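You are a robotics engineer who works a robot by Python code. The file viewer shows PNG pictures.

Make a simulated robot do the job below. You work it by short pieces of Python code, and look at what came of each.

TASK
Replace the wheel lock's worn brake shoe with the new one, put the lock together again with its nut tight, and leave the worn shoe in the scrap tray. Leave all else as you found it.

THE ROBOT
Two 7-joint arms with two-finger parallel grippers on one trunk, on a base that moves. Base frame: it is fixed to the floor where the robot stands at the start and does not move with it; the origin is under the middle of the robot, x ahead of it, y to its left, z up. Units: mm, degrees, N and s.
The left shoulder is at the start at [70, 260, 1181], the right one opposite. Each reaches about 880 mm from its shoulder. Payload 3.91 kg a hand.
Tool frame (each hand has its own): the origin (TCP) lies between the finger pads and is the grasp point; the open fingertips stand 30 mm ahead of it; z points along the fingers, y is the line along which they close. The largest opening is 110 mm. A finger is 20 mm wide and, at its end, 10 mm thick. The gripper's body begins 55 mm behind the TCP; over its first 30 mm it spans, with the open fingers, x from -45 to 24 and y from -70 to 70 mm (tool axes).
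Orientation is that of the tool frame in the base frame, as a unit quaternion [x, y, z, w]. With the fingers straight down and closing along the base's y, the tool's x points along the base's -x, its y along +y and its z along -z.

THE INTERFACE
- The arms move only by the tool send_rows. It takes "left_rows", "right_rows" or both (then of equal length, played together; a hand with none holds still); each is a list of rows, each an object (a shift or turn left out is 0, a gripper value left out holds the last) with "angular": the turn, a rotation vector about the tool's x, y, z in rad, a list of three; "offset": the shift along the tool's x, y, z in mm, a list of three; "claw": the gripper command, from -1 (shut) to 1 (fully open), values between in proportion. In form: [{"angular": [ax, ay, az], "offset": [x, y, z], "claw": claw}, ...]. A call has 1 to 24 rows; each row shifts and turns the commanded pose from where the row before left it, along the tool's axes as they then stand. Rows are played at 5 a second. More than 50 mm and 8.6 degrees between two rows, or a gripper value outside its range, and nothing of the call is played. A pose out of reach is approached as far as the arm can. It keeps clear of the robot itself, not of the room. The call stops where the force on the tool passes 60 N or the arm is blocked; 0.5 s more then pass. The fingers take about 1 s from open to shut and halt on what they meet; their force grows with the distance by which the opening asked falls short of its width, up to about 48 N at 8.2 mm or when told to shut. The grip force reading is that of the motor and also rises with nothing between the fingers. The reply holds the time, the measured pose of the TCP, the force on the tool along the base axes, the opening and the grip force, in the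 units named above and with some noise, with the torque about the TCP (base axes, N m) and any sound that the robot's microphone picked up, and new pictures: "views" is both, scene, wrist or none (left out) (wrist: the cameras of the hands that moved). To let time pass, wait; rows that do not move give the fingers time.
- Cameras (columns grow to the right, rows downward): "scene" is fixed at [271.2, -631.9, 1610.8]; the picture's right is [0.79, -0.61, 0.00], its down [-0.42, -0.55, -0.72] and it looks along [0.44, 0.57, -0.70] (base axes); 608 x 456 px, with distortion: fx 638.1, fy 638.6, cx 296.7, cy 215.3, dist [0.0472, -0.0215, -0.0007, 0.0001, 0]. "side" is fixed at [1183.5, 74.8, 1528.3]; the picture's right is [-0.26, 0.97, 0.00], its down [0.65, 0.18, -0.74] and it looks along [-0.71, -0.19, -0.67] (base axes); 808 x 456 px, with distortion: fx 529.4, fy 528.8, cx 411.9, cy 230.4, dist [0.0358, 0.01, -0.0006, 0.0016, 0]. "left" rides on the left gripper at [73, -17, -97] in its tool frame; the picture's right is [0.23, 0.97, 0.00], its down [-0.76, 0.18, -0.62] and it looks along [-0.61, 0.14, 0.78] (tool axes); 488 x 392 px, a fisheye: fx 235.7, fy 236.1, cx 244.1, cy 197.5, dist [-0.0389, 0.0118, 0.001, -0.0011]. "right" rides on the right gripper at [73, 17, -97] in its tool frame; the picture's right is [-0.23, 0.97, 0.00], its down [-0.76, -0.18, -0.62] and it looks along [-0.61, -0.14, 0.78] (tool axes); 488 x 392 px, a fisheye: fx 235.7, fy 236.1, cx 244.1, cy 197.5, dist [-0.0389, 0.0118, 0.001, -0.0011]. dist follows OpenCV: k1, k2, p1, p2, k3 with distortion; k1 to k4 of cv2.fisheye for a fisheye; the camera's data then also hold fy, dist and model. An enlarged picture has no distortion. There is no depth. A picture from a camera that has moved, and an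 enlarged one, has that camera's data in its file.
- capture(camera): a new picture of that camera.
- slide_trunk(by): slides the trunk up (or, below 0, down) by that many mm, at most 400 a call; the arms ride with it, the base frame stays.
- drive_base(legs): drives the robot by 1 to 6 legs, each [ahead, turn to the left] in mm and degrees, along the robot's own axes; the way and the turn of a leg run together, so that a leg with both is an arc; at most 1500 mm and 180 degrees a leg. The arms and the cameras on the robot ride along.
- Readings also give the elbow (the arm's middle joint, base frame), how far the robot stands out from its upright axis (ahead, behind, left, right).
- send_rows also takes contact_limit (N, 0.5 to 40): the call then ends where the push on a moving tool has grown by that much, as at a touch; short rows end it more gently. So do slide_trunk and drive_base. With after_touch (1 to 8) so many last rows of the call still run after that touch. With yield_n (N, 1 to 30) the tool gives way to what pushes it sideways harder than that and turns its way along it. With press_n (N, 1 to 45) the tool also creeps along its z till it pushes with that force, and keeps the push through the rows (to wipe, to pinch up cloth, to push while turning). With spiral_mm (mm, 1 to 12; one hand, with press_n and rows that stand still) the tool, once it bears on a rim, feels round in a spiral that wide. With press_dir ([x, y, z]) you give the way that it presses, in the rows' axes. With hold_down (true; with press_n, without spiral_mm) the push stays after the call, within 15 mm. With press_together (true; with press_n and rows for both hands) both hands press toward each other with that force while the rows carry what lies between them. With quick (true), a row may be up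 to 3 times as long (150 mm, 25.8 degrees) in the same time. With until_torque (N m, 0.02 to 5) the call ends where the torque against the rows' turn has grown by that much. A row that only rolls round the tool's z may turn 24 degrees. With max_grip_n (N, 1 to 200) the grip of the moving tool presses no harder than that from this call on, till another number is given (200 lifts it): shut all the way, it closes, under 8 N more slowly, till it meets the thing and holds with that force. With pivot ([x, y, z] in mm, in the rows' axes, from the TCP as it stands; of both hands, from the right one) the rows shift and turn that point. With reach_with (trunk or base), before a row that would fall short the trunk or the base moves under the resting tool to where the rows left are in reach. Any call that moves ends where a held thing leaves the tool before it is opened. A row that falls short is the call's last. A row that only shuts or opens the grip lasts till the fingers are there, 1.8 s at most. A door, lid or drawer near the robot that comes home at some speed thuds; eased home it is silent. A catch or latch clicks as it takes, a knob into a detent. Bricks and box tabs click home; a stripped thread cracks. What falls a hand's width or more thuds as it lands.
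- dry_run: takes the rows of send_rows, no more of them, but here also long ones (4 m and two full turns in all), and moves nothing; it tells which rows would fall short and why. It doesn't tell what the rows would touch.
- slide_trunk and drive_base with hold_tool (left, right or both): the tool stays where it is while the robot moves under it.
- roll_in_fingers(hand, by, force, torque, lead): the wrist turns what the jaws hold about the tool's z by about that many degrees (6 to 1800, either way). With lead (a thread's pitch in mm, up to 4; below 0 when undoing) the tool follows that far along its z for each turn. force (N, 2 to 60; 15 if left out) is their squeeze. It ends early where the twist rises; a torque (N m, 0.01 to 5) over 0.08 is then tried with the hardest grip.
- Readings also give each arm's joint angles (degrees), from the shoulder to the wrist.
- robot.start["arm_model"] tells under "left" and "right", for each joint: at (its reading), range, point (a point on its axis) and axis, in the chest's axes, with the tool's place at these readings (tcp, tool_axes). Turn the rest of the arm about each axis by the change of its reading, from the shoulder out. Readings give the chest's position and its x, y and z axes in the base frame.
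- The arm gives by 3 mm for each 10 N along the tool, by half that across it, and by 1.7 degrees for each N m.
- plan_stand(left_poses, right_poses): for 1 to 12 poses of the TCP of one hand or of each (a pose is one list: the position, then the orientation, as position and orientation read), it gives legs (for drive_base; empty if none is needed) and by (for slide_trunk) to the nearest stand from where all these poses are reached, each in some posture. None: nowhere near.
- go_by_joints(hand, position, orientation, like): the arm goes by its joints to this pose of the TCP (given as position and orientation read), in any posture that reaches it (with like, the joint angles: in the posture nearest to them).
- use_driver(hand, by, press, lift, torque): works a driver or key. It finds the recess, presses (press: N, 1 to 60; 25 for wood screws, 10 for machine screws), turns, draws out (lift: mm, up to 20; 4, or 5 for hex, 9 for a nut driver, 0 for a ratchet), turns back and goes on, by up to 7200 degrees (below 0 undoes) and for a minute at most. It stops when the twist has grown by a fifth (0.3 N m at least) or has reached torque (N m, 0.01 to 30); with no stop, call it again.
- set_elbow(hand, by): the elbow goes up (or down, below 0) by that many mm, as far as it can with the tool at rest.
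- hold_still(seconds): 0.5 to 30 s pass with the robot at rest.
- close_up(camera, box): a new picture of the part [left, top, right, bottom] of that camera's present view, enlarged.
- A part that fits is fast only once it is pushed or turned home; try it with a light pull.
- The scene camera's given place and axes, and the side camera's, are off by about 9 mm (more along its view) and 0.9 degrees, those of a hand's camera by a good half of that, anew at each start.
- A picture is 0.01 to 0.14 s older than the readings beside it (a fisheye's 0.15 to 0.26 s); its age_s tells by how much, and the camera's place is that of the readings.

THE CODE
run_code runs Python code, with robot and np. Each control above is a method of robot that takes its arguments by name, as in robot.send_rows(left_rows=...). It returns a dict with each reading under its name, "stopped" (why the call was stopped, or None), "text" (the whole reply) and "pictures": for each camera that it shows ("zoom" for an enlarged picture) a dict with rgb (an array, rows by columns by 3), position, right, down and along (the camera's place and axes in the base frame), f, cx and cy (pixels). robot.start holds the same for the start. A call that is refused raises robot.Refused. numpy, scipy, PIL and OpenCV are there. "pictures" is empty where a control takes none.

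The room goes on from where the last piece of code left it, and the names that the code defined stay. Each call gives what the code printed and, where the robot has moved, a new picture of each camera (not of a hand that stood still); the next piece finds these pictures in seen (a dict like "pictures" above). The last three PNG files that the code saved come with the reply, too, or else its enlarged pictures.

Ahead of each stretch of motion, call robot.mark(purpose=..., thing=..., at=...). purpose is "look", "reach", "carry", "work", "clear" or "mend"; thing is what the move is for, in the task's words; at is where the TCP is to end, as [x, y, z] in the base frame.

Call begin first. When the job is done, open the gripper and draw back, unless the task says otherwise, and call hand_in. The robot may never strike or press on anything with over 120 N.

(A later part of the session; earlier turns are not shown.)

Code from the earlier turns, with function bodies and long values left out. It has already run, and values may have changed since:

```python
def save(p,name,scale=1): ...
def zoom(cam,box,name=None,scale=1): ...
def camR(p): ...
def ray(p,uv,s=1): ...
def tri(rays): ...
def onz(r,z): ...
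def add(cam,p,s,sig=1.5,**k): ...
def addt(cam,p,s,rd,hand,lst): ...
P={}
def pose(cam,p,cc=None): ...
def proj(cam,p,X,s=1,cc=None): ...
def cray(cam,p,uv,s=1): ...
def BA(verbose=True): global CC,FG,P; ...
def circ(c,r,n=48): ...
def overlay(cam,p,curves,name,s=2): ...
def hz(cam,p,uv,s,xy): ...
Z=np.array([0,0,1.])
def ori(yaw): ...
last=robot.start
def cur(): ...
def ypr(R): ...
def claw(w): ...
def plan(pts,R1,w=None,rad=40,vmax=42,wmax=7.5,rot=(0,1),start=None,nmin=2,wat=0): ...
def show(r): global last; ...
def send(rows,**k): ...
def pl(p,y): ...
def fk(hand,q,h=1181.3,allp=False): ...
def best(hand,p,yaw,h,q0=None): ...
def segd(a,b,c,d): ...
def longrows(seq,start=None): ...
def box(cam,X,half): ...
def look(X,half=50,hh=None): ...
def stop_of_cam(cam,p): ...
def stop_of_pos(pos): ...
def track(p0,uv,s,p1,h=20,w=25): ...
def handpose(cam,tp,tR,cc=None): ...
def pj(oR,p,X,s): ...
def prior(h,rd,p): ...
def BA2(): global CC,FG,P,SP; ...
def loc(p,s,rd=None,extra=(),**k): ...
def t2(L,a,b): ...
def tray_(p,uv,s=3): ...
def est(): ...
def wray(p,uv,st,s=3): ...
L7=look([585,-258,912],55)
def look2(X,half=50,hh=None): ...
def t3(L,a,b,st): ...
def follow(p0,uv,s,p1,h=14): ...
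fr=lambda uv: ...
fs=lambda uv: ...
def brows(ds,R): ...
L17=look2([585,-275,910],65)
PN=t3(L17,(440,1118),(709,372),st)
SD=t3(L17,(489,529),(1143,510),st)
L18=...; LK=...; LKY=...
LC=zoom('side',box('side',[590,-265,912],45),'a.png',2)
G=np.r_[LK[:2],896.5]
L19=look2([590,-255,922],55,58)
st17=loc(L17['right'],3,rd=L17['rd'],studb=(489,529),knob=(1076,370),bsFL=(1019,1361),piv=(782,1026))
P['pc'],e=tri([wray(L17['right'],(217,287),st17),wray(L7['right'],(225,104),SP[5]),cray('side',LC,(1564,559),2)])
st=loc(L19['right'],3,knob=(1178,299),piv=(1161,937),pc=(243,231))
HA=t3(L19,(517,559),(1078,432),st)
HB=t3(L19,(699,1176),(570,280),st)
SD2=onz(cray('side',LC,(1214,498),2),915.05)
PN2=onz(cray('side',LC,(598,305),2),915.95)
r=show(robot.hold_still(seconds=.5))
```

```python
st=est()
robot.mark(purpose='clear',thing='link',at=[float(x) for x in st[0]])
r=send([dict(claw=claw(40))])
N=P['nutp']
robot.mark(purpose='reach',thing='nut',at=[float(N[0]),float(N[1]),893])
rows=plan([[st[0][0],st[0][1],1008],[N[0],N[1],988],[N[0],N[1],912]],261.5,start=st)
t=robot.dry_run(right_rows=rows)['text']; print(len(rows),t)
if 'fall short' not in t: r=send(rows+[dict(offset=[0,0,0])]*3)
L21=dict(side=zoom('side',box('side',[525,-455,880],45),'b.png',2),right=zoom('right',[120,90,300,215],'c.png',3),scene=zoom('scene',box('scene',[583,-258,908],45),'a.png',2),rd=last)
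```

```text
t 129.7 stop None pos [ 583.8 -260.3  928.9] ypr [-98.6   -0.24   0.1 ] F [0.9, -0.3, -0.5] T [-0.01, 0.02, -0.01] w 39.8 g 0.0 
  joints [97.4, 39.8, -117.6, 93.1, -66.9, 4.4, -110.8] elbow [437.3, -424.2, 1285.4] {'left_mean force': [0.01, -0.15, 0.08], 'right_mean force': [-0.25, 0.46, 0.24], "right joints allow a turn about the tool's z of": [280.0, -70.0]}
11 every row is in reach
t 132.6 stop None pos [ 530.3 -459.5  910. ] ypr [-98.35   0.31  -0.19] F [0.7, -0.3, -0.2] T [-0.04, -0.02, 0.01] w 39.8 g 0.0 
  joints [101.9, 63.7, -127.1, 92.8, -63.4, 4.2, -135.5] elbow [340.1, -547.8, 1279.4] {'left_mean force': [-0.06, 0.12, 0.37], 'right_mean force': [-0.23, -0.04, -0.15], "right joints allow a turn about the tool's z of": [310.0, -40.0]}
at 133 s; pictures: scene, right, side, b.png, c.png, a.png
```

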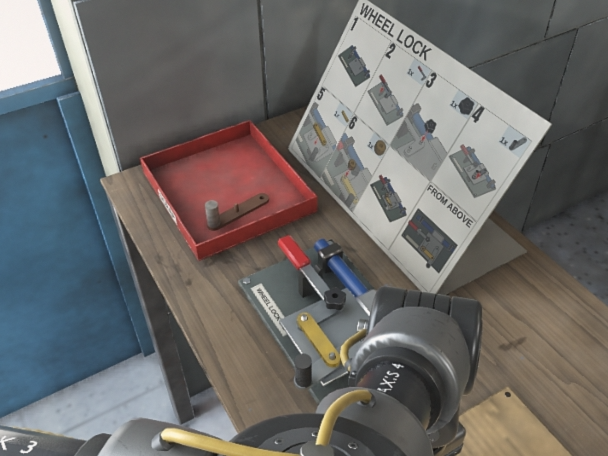

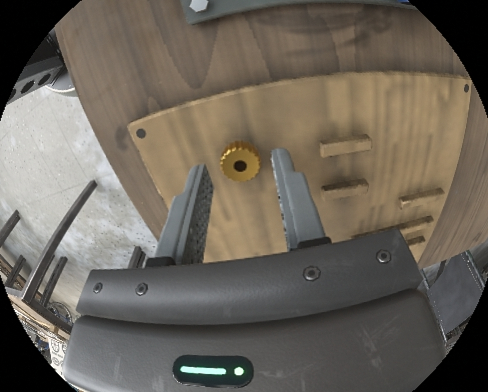

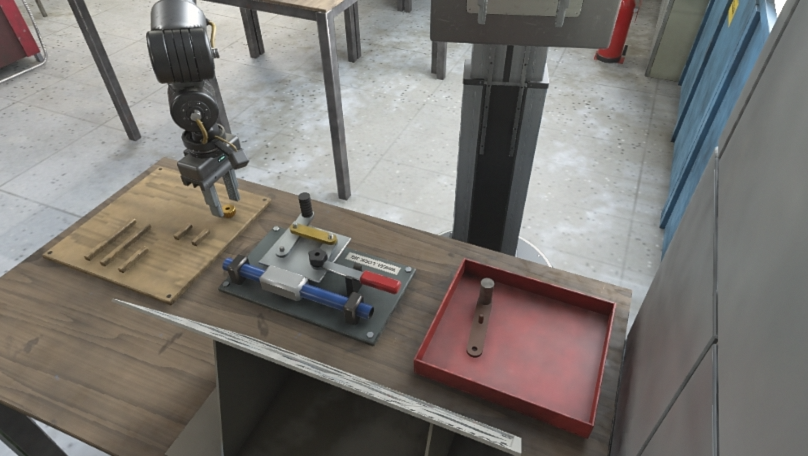

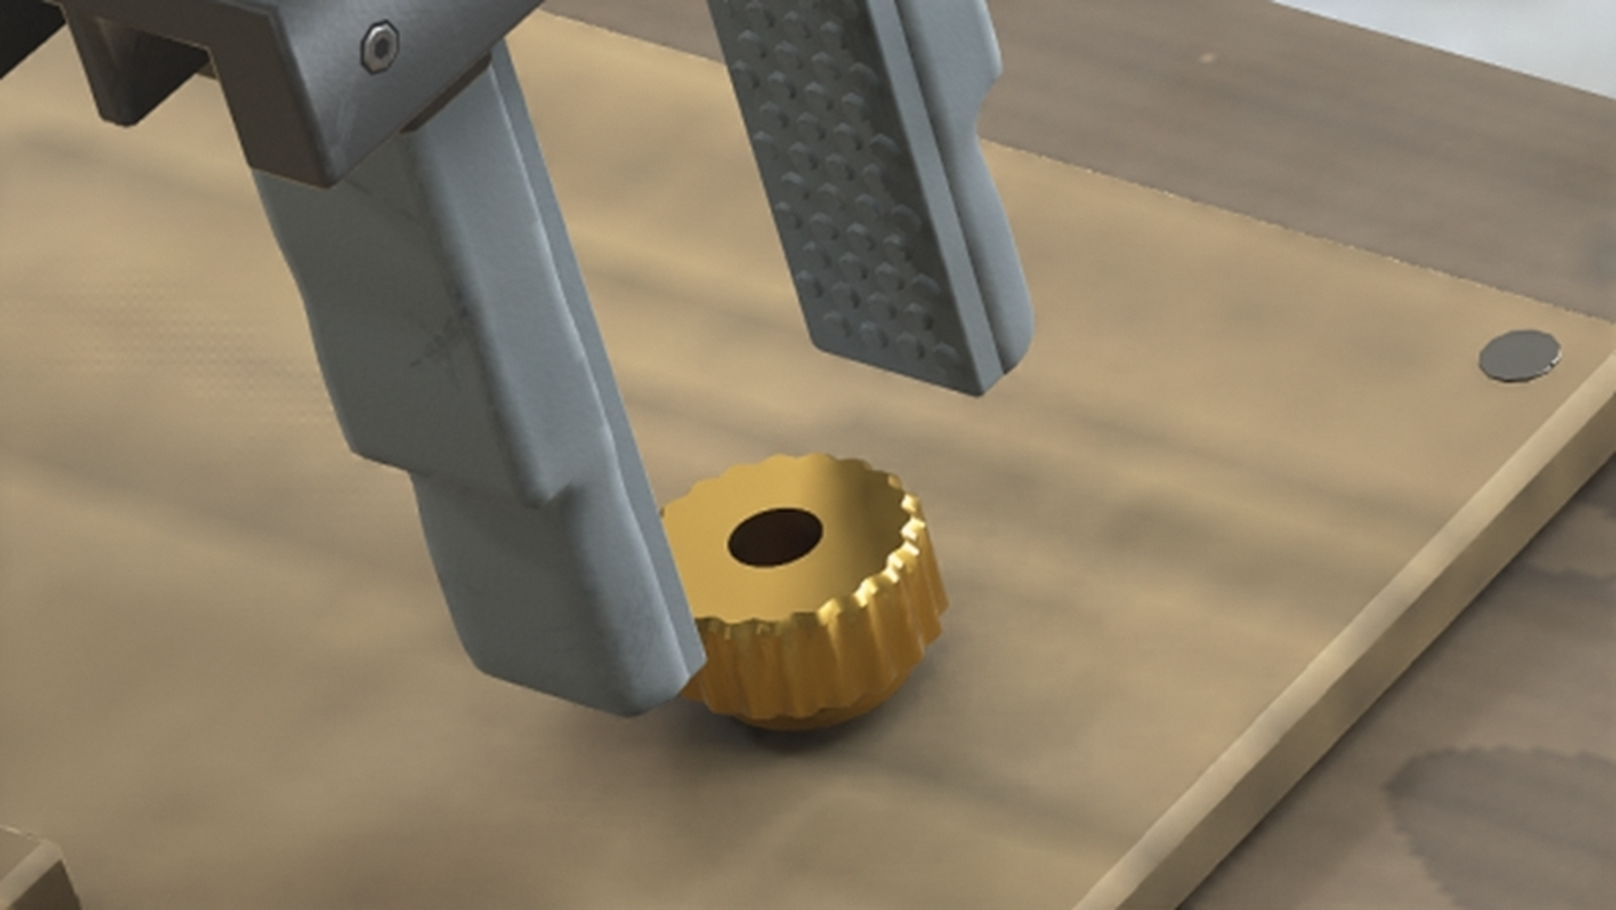

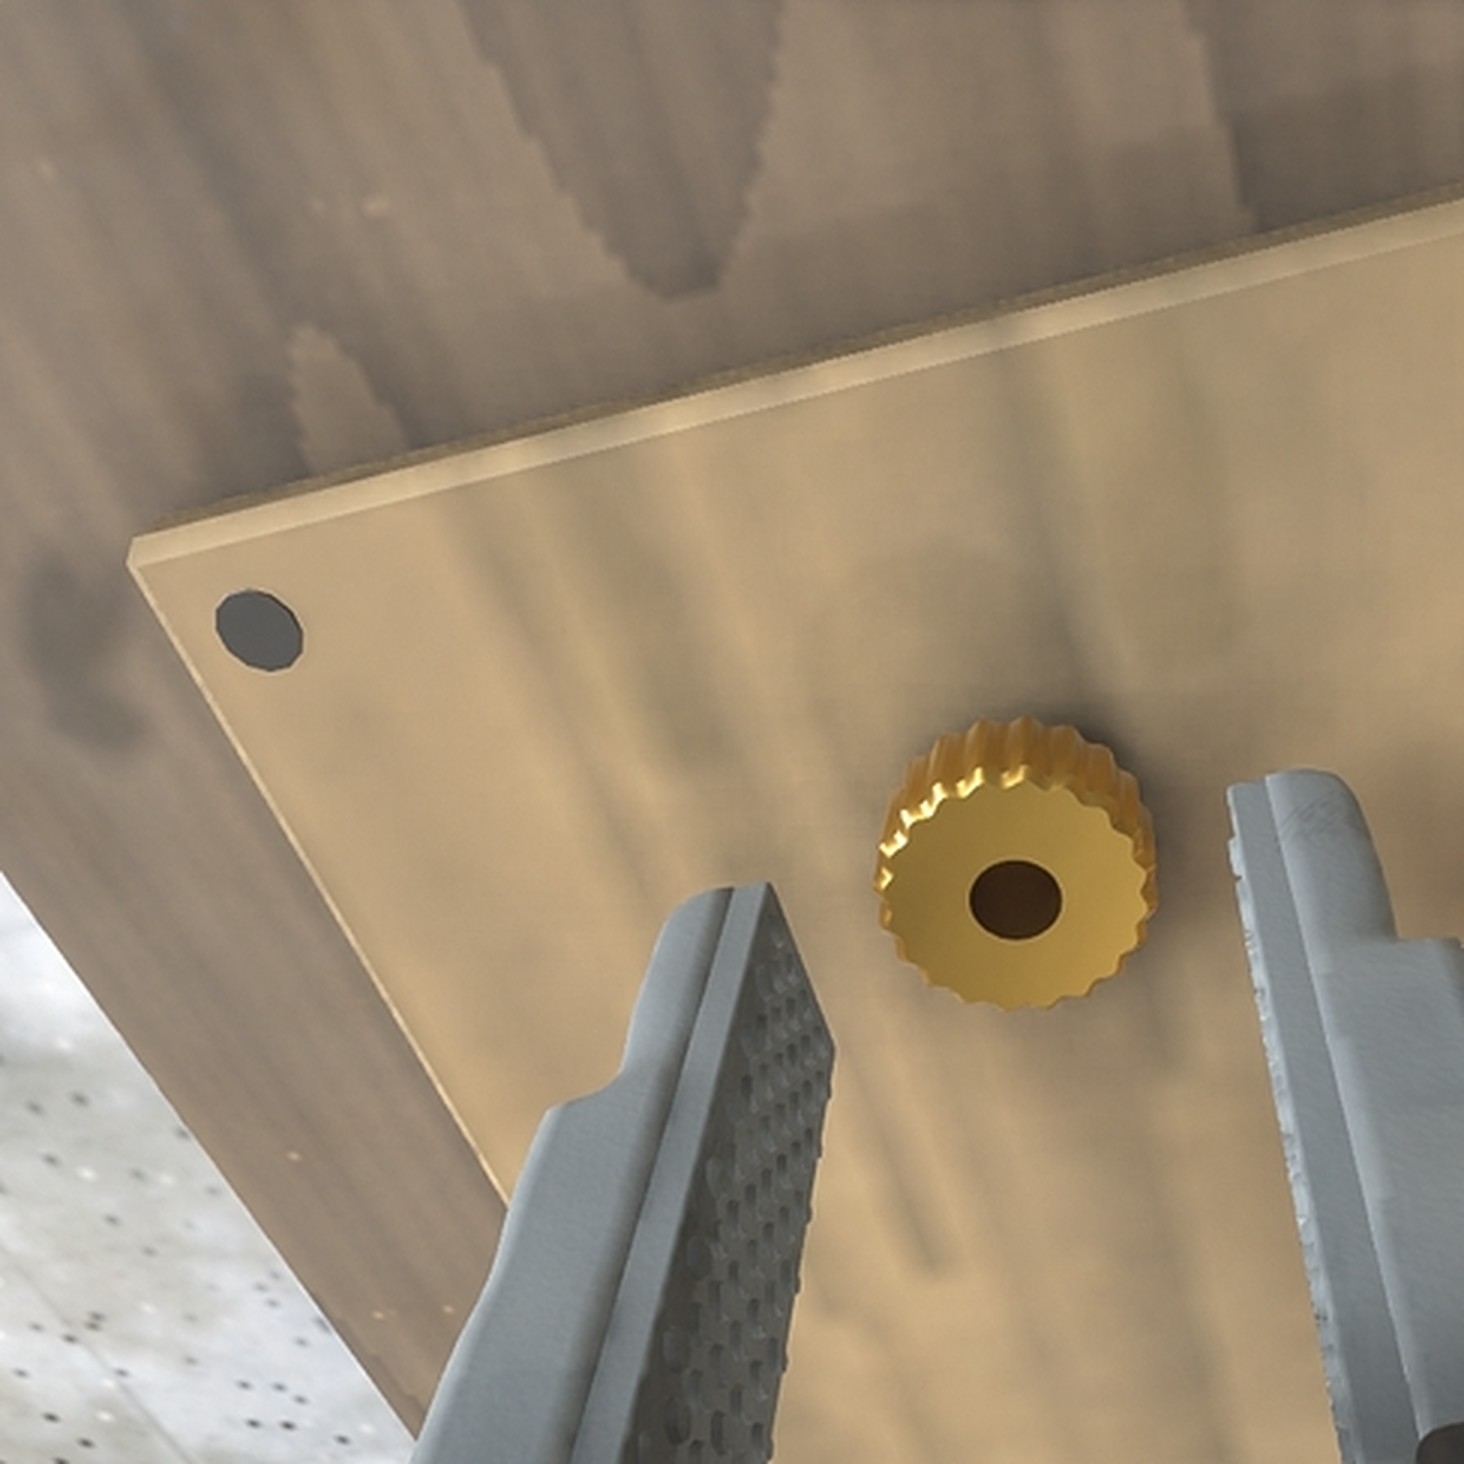

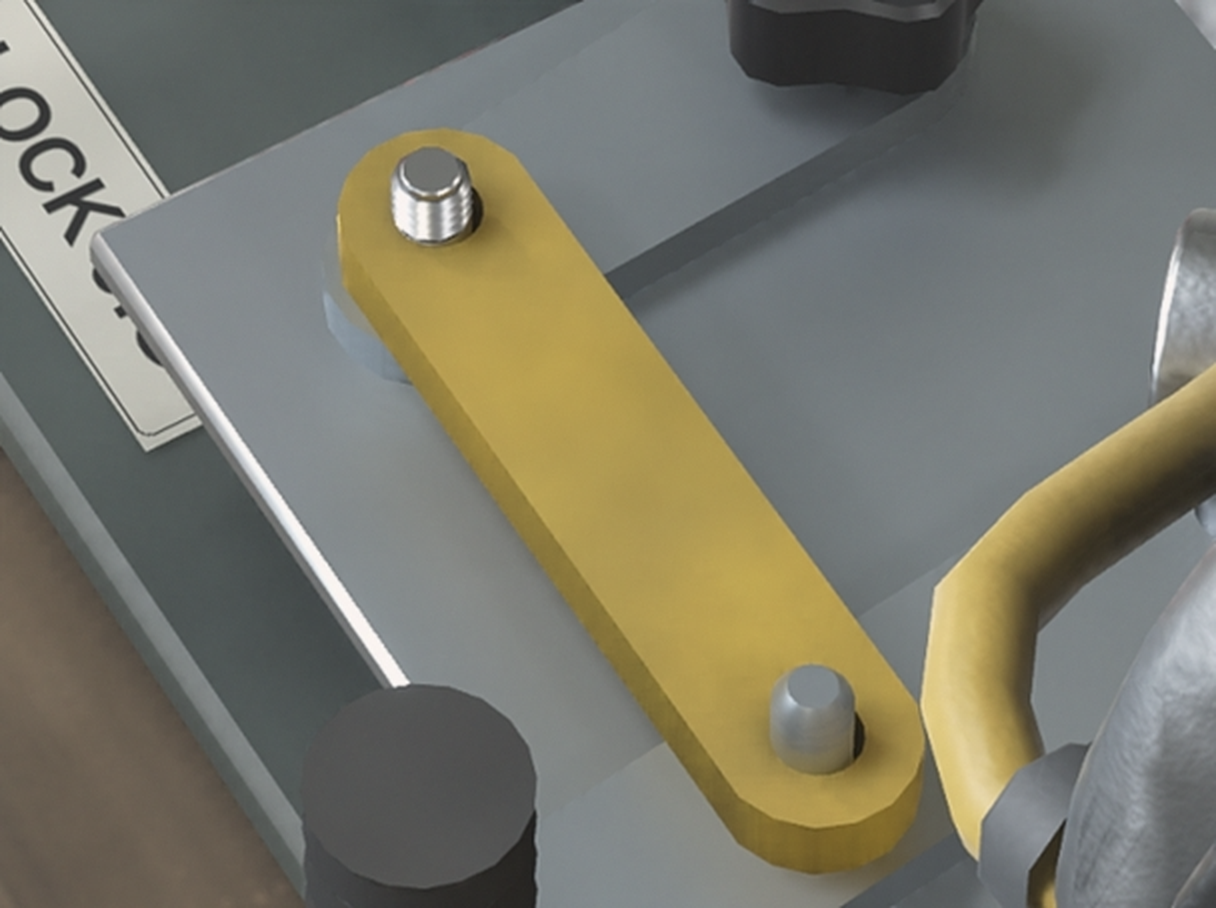

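```python
st=loc(L21['right'],3,nutp=(1015,900),bsNL=(259,631),extra=[('side',L21['side'],1,-1,(978,398)),('side',L21['side'],-1,-1,(814,348))])
G=np.r_[N[:2],893.3]
r=send(plan([G],261.5,start=st,vmax=8)+[dict(claw=-1)])
if r['stopped'] is None and 23<r['right_gripper_width']<28:
    S=np.array([587.63,-223.9,915.0])
    robot.mark(purpose='carry',thing='nut',at=[587.6,-223.9,947.5])
    rows=plan([[G[0],G[1],985],[S[0],S[1],1008],[S[0],S[1],954.5]],261.5,start=(G,est()[1]))
    t=robot.dry_run(right_rows=rows)['text']; print(len(rows),t)
    if 'fall short' not in t: r=send(rows+[dict(offset=[0,0,0])]*4)
L22=look2([598,-235,922],45,58)
```

```text
loc [ 531.1  -459.09  909.37] [-98.37   0.24  -0.1 ] res [ 0.86  0.25 -0.41 -0.24 -0.23  0.24 -0.99 -2.07  1.35  0.12  0.71  0.82  0.17  1.1 ]
t 134.2 stop None pos [ 530.5 -459.5  893.8] ypr [-98.35   0.15  -0.17] F [-0.7, -0.8, 0.2] T [-0.03, 0.02, -0.01] w 25.6 g 48.3 
  joints [99.4, 63.1, -127.1, 91.8, -61.1, 3.5, -135.6] elbow [340.1, -546.3, 1273.5] {"right joints allow a turn about the tool's z of": [310.0, -40.0]}
12 every row is in reach
t 137.5 stop None pos [ 587.9 -224.5  954.2] ypr [-98.44  -0.31   0.19] F [0.2, -0.6, -0.6] T [0.0, 0.0, 0.02] w 25.6 g 48.3 
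  joints [100.6, 35.1, -118.0, 93.5, -67.9, 7.1, -106.0] elbow [452.5, -396.7, 1305.6] {'left_mean force': [-0.33, 0.04, 0.15], 'right_mean force': [-0.03, 0.38, -0.82], "right joints allow a turn about the tool's z of": [280.0, -70.0]}
at 138 s; pictures: scene, right, side, b.png, c.png
```

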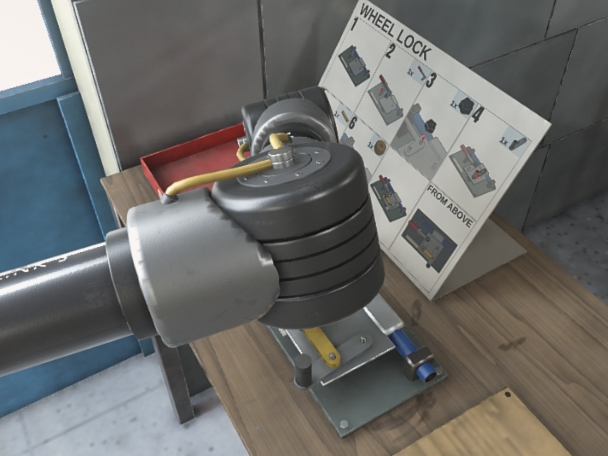

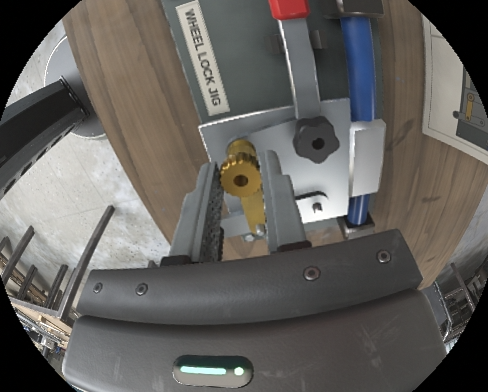

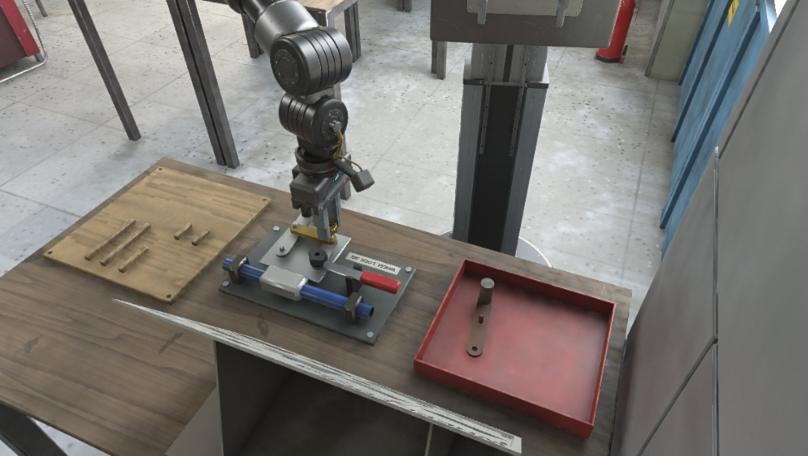

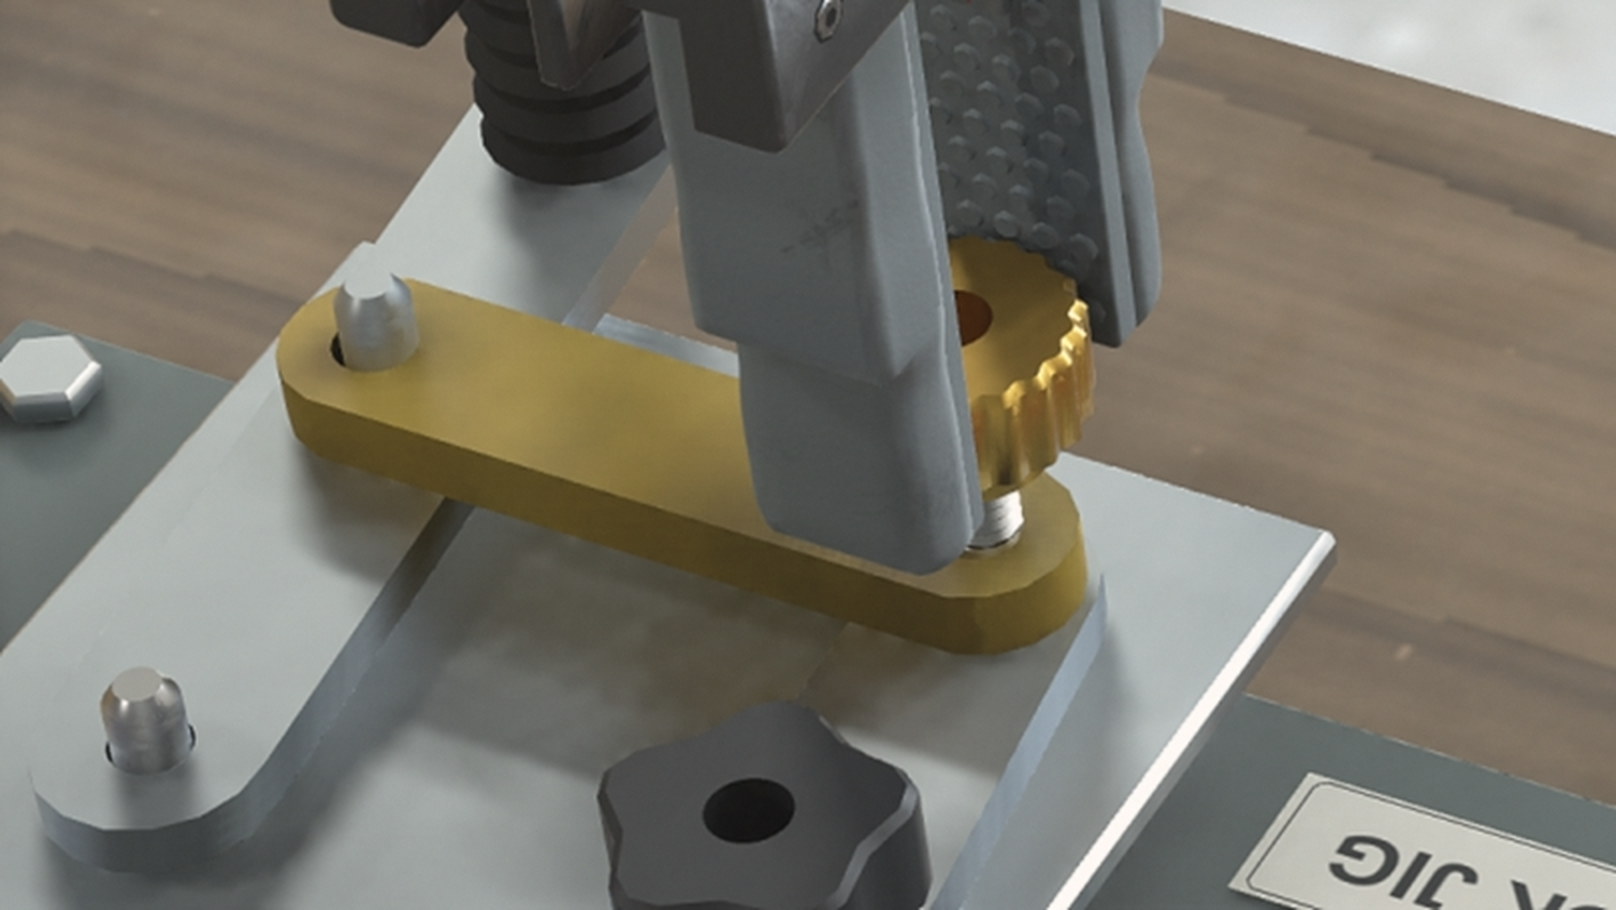

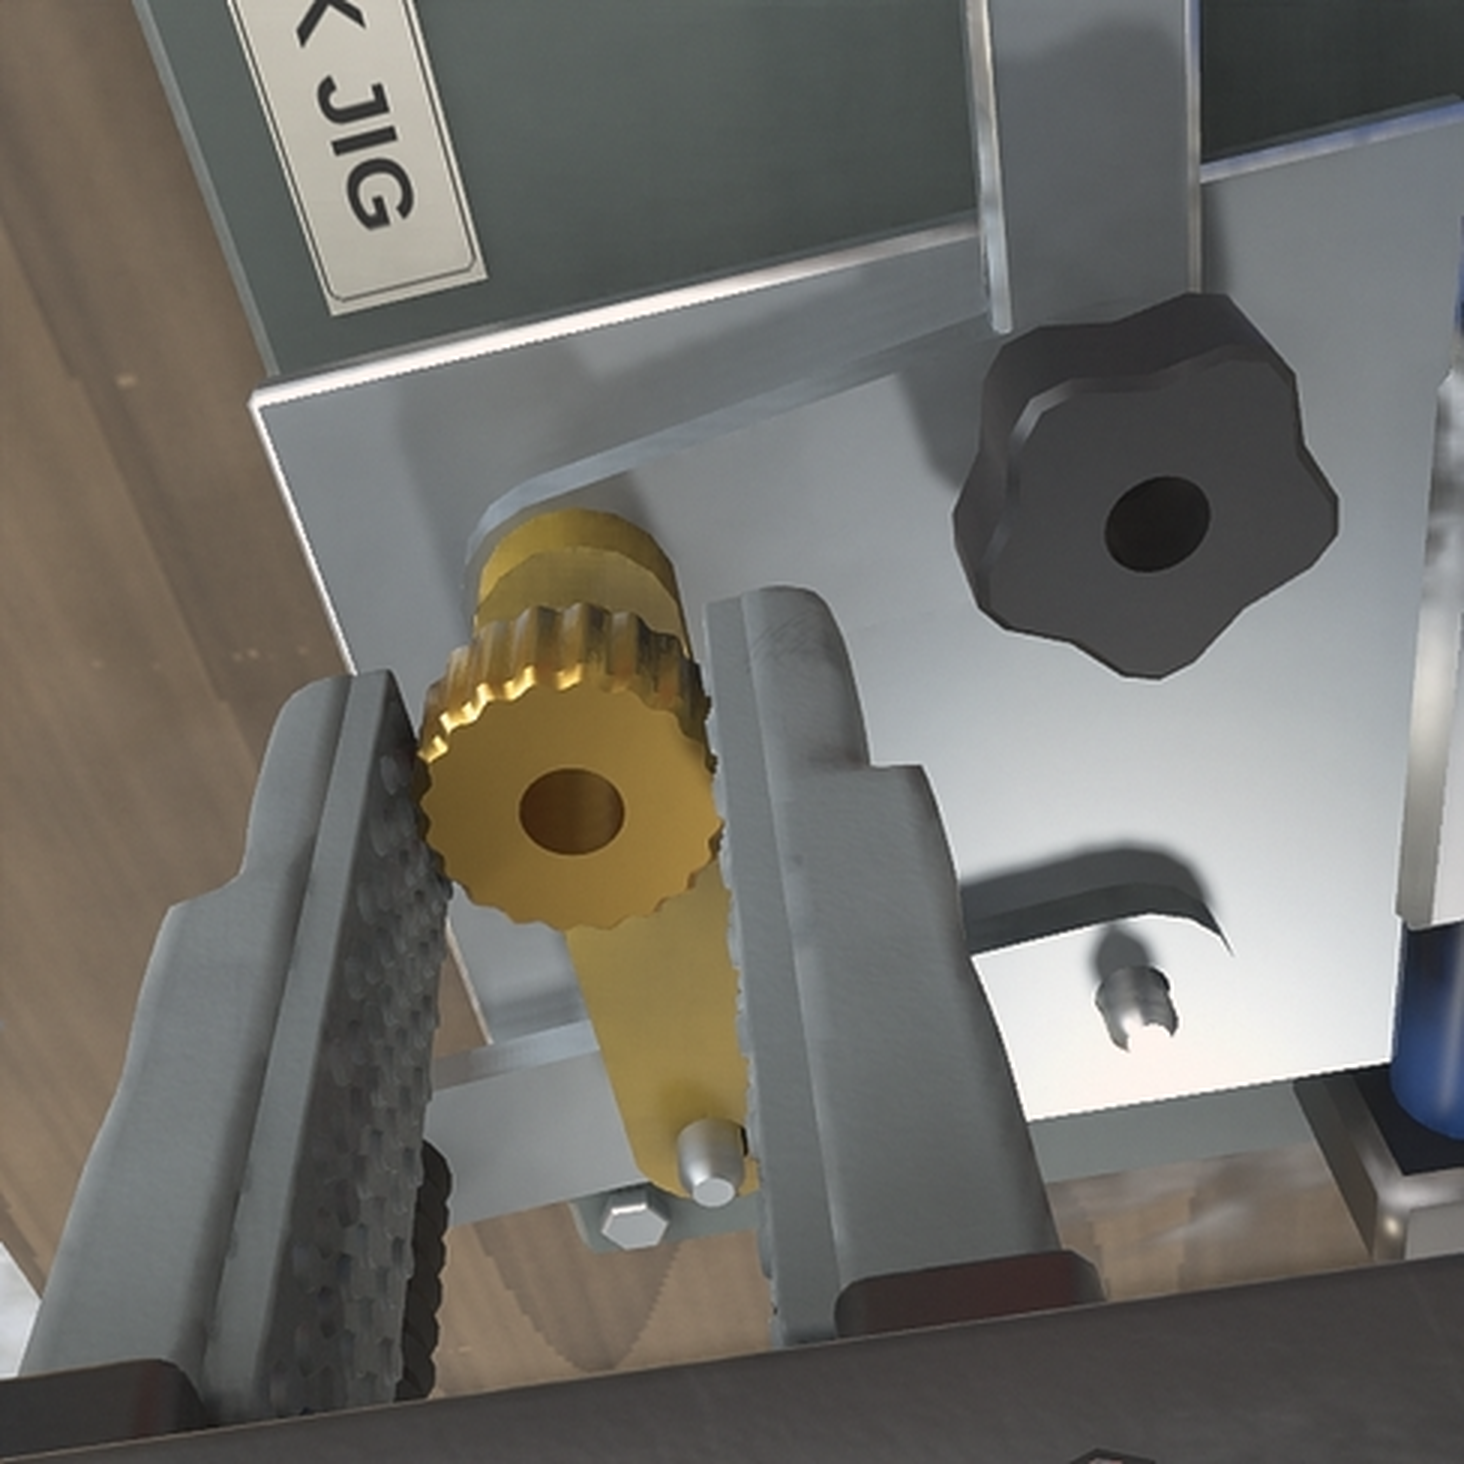

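```python
P['pinN'],e=tri([cray('scene',L21['scene'],(814,686),2),cray('side',L22['side'],(366,282),2)]); print(P['pinN'],e)
st=loc(L22['right'],3,knob=(1157,525),pc=(260,406),pinN=(713,1191),jNR=(633,1227),extra=[('side',L22['side'],1,-1,(1119,347))])
NT=t3(L22,(572,812),(946,319),st); print(NT-S,st[1].inv().apply(NT-st[0]))
overlay('side',L22['side'],[circ(NT,4.3),circ(NT,12.5),circ(S-7*Z,4)],'a.png')
```

```text
[ 577.96 -293.11  916.25] [np.float64(0.07542809412386178), np.float64(0.07542809412385482)]
loc [ 587.6  -224.    953.24] [-98.32  -0.25   0.16] res [-1.1   0.49 -1.23  0.34  0.18  1.07 -1.32 -0.99  1.02  0.24  0.62 -0.37  0.21 -0.32  0.3   1.58]
[ 587.47 -224.87  935.15] 0.05
[-0.16 -0.97 20.15] [-0.8  -0.05 18.09]
at 138 s; pictures: a.png
```

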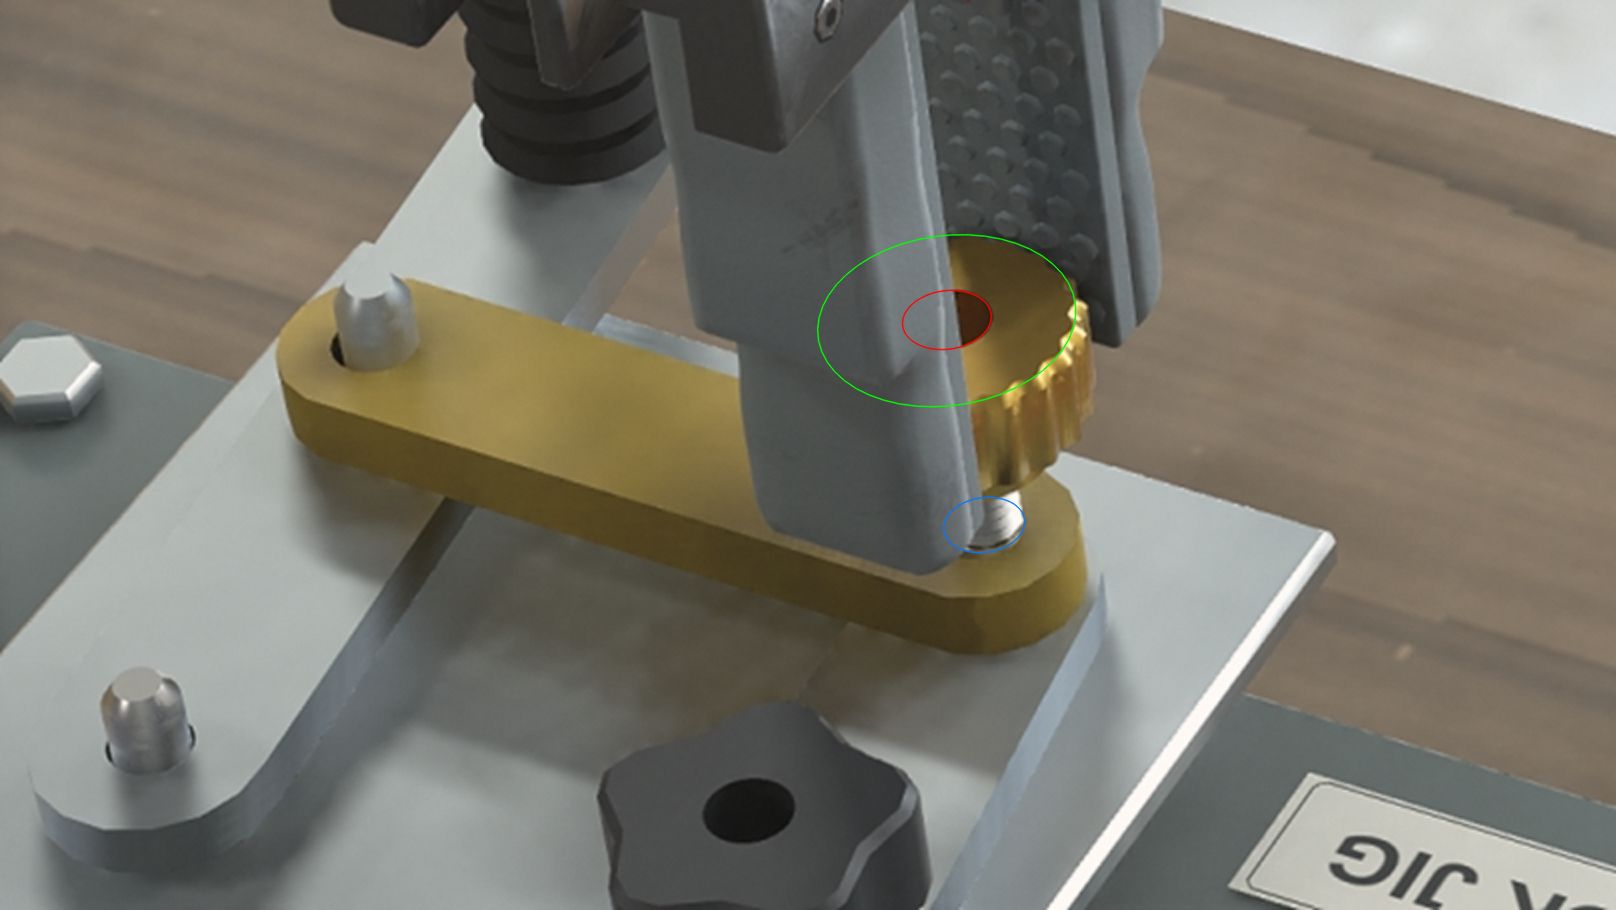

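```python
r=send(brows([[0,.4,-1],[0,.35,-1]]+[[0,0,-1]]*8,st[1]),contact_limit=4)
r=show(robot.hold_still(seconds=.5))
L23=look2([598,-235,922],45,58)
fr=lambda uv:follow(L22['right'],uv,3,L23['right']); fs=lambda uv:follow(L22['side'],uv,2,L23['side'])
```

```text
t 139.8 stop stopped in row 9 (right hand): the force on the tool changed by as much as was asked; the commanded pose now lies on the row's line, as far along as the tool got pos [ 587.8 -223.9  948.4] ypr [-98.44  -0.32   0.02] F [-1.3, -1.0, 0.4] T [0.01, 0.07, -0.01] w 25.5 g 48.3 
  joints [99.8, 34.8, -118.1, 92.9, -67.4, 6.9, -106.3] elbow [450.9, -394.3, 1301.2] {"right joints allow a turn about the tool's z of": [280.0, -70.0], 'stopped in row 9 (right hand)': "the force on the tool changed by as much as was asked; the commanded pose now lies on the row's line, as far along as the tool got"}
t 140.3 stop None pos [ 587.8 -223.9  948.4] ypr [-98.44  -0.32   0.02] F [-1.9, -0.2, -0.1] T [0.01, 0.08, 0.01] w 25.5 g 48.3 
  joints [99.8, 34.8, -118.1, 92.9, -67.4, 6.9, -106.3] elbow [452.3, -395.4, 1301.5] {'left_mean force': [-0.08, -0.29, -0.01], 'right_mean force': [-1.92, -0.7, 0.32]}
at 140 s; pictures: scene, right, side, b.png, c.png
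```

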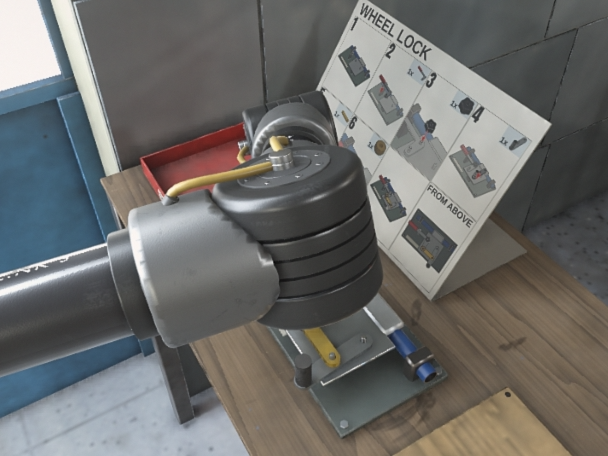

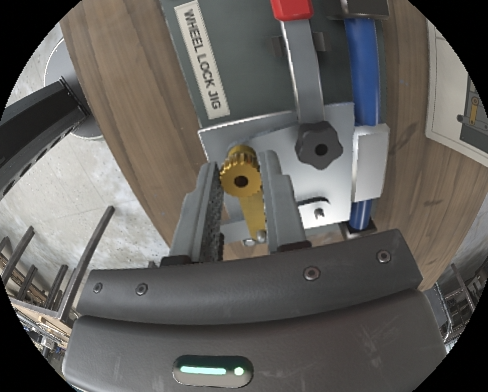

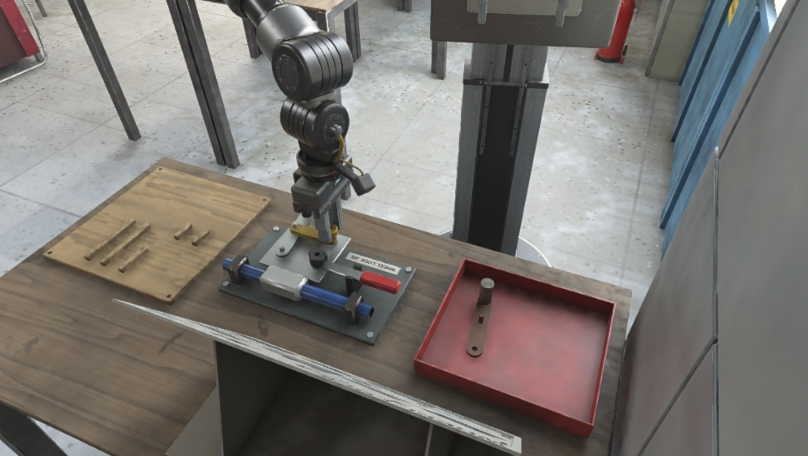

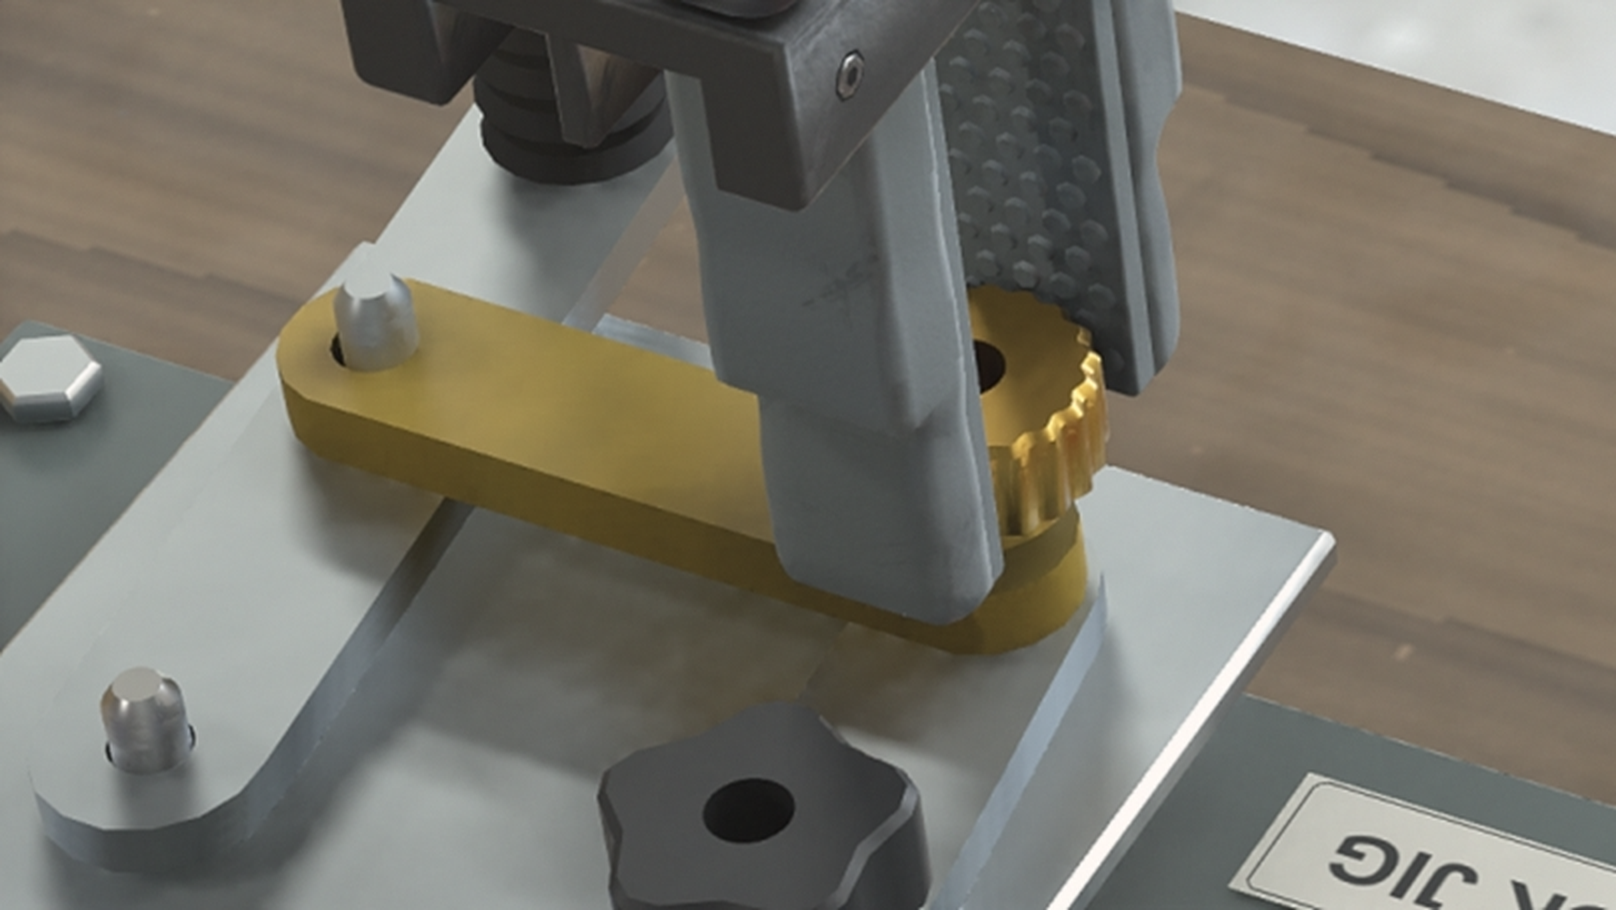

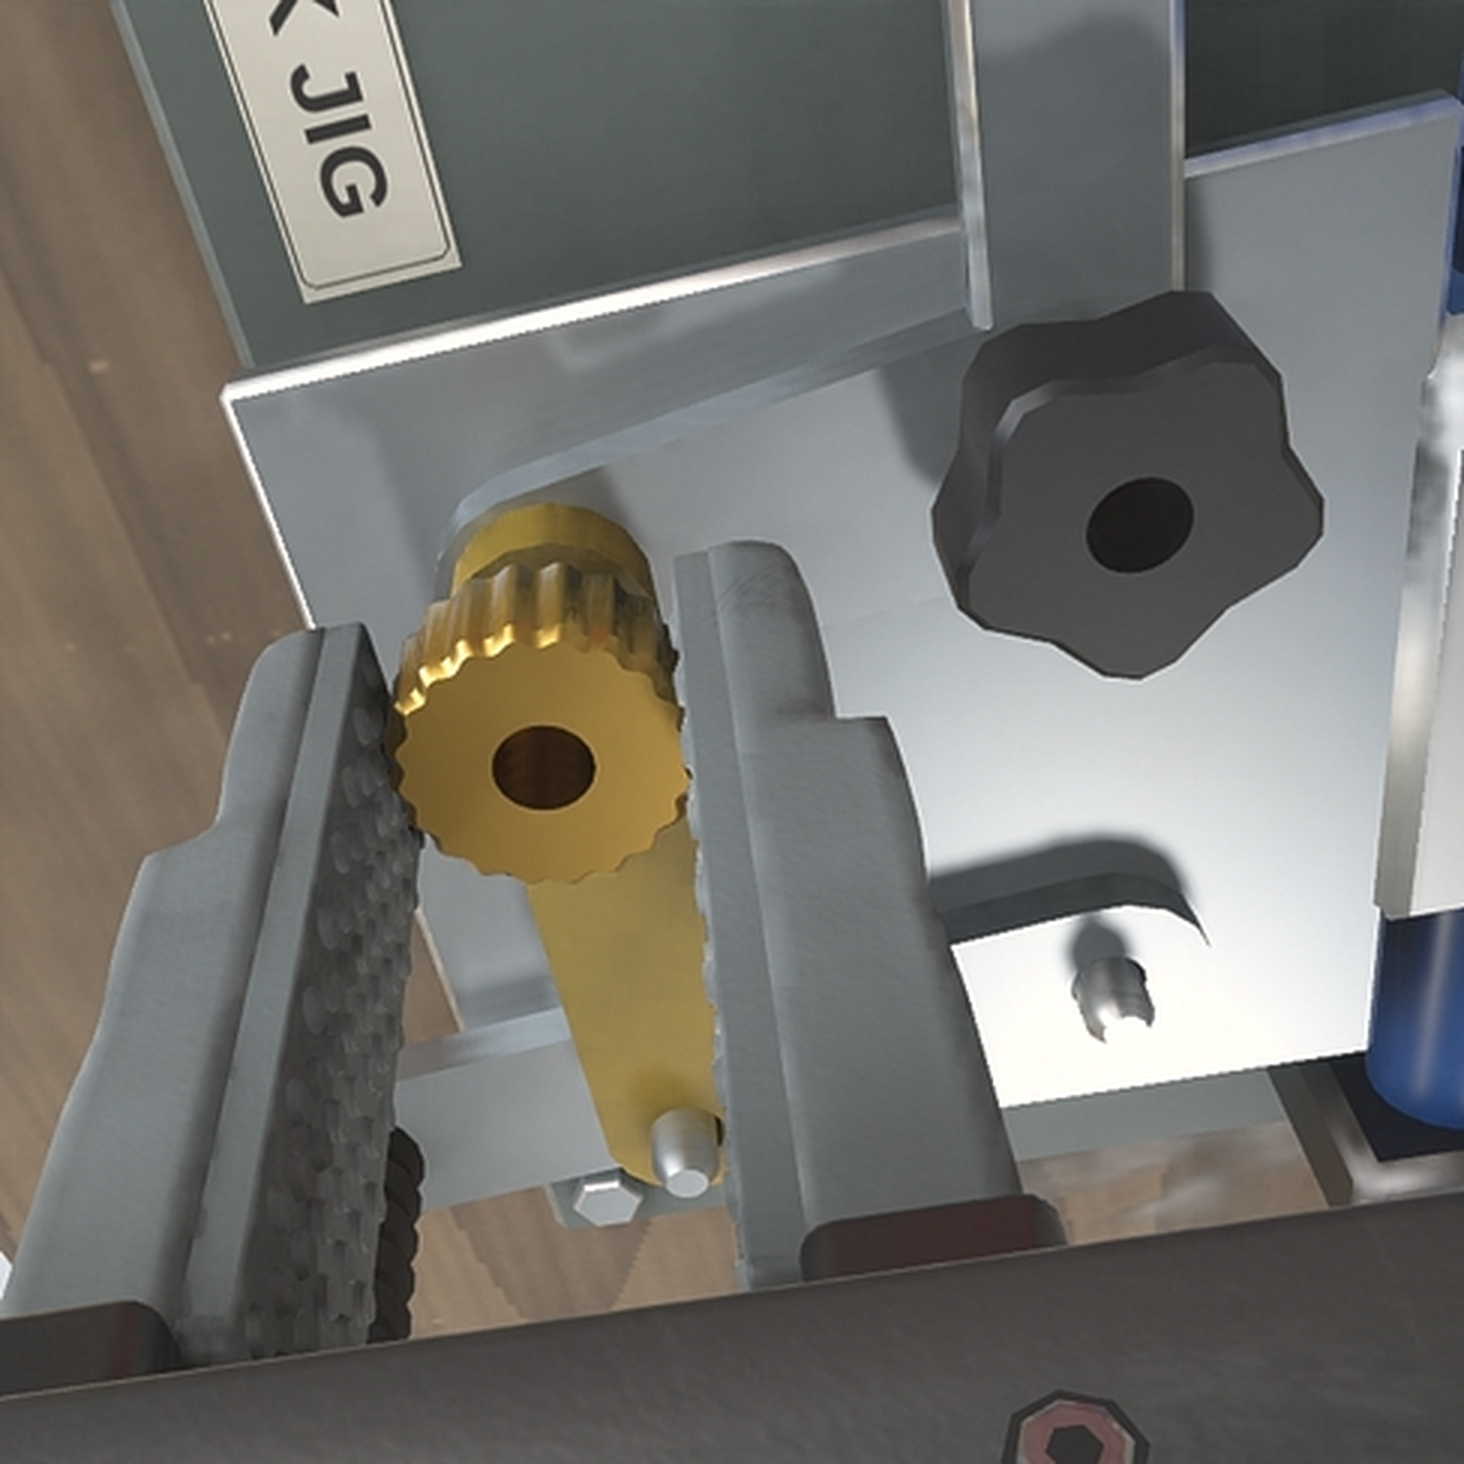

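```python
st=loc(L23['right'],3,knob=(1140,526),pc=(232,398),pinN=(686,1181),jNR=(607,1204),extra=[('side',L23['side'],1,-1,(1137,396))])
NT=t3(L23,(544,768),(960,368),st); print(NT-P['nut'])
robot.mark(purpose='work',thing='nut',at=[587.6,-223.9,942.4])
r=send([dict(angular=[0,0,float(np.radians(a))]) for a in [5,10,15]+[20]*10+[10]],press_n=3,until_torque=0.3)
L24=look2([598,-235,922],45,58)
```

```text
loc [ 587.66 -222.82  947.18] [-98.34  -0.26   0.02] res [-0.13  0.16 -2.56  0.31  0.38  1.25 -1.37 -1.19  0.91  1.07  1.42  0.07 -0.33 -0.67 -0.34  0.61]
[ 587.46 -224.2   928.92] 0.06
[-0.15 -0.25  4.71]
t 143.5 stop None pos [ 586.4 -225.7  948.6] ypr [21.32  0.27 -0.18] F [-3.7, -2.4, 0.6] T [-0.06, 0.22, 0.03] w 25.5 g 47.7 
  joints [86.2, 37.7, -92.8, 89.4, -85.2, -2.9, 128.3] elbow [448.3, -408.9, 1239.3] {"right joints allow a turn about the tool's z of": [40.0, -310.0]}
at 144 s; pictures: scene, right, side, b.png, c.png
```

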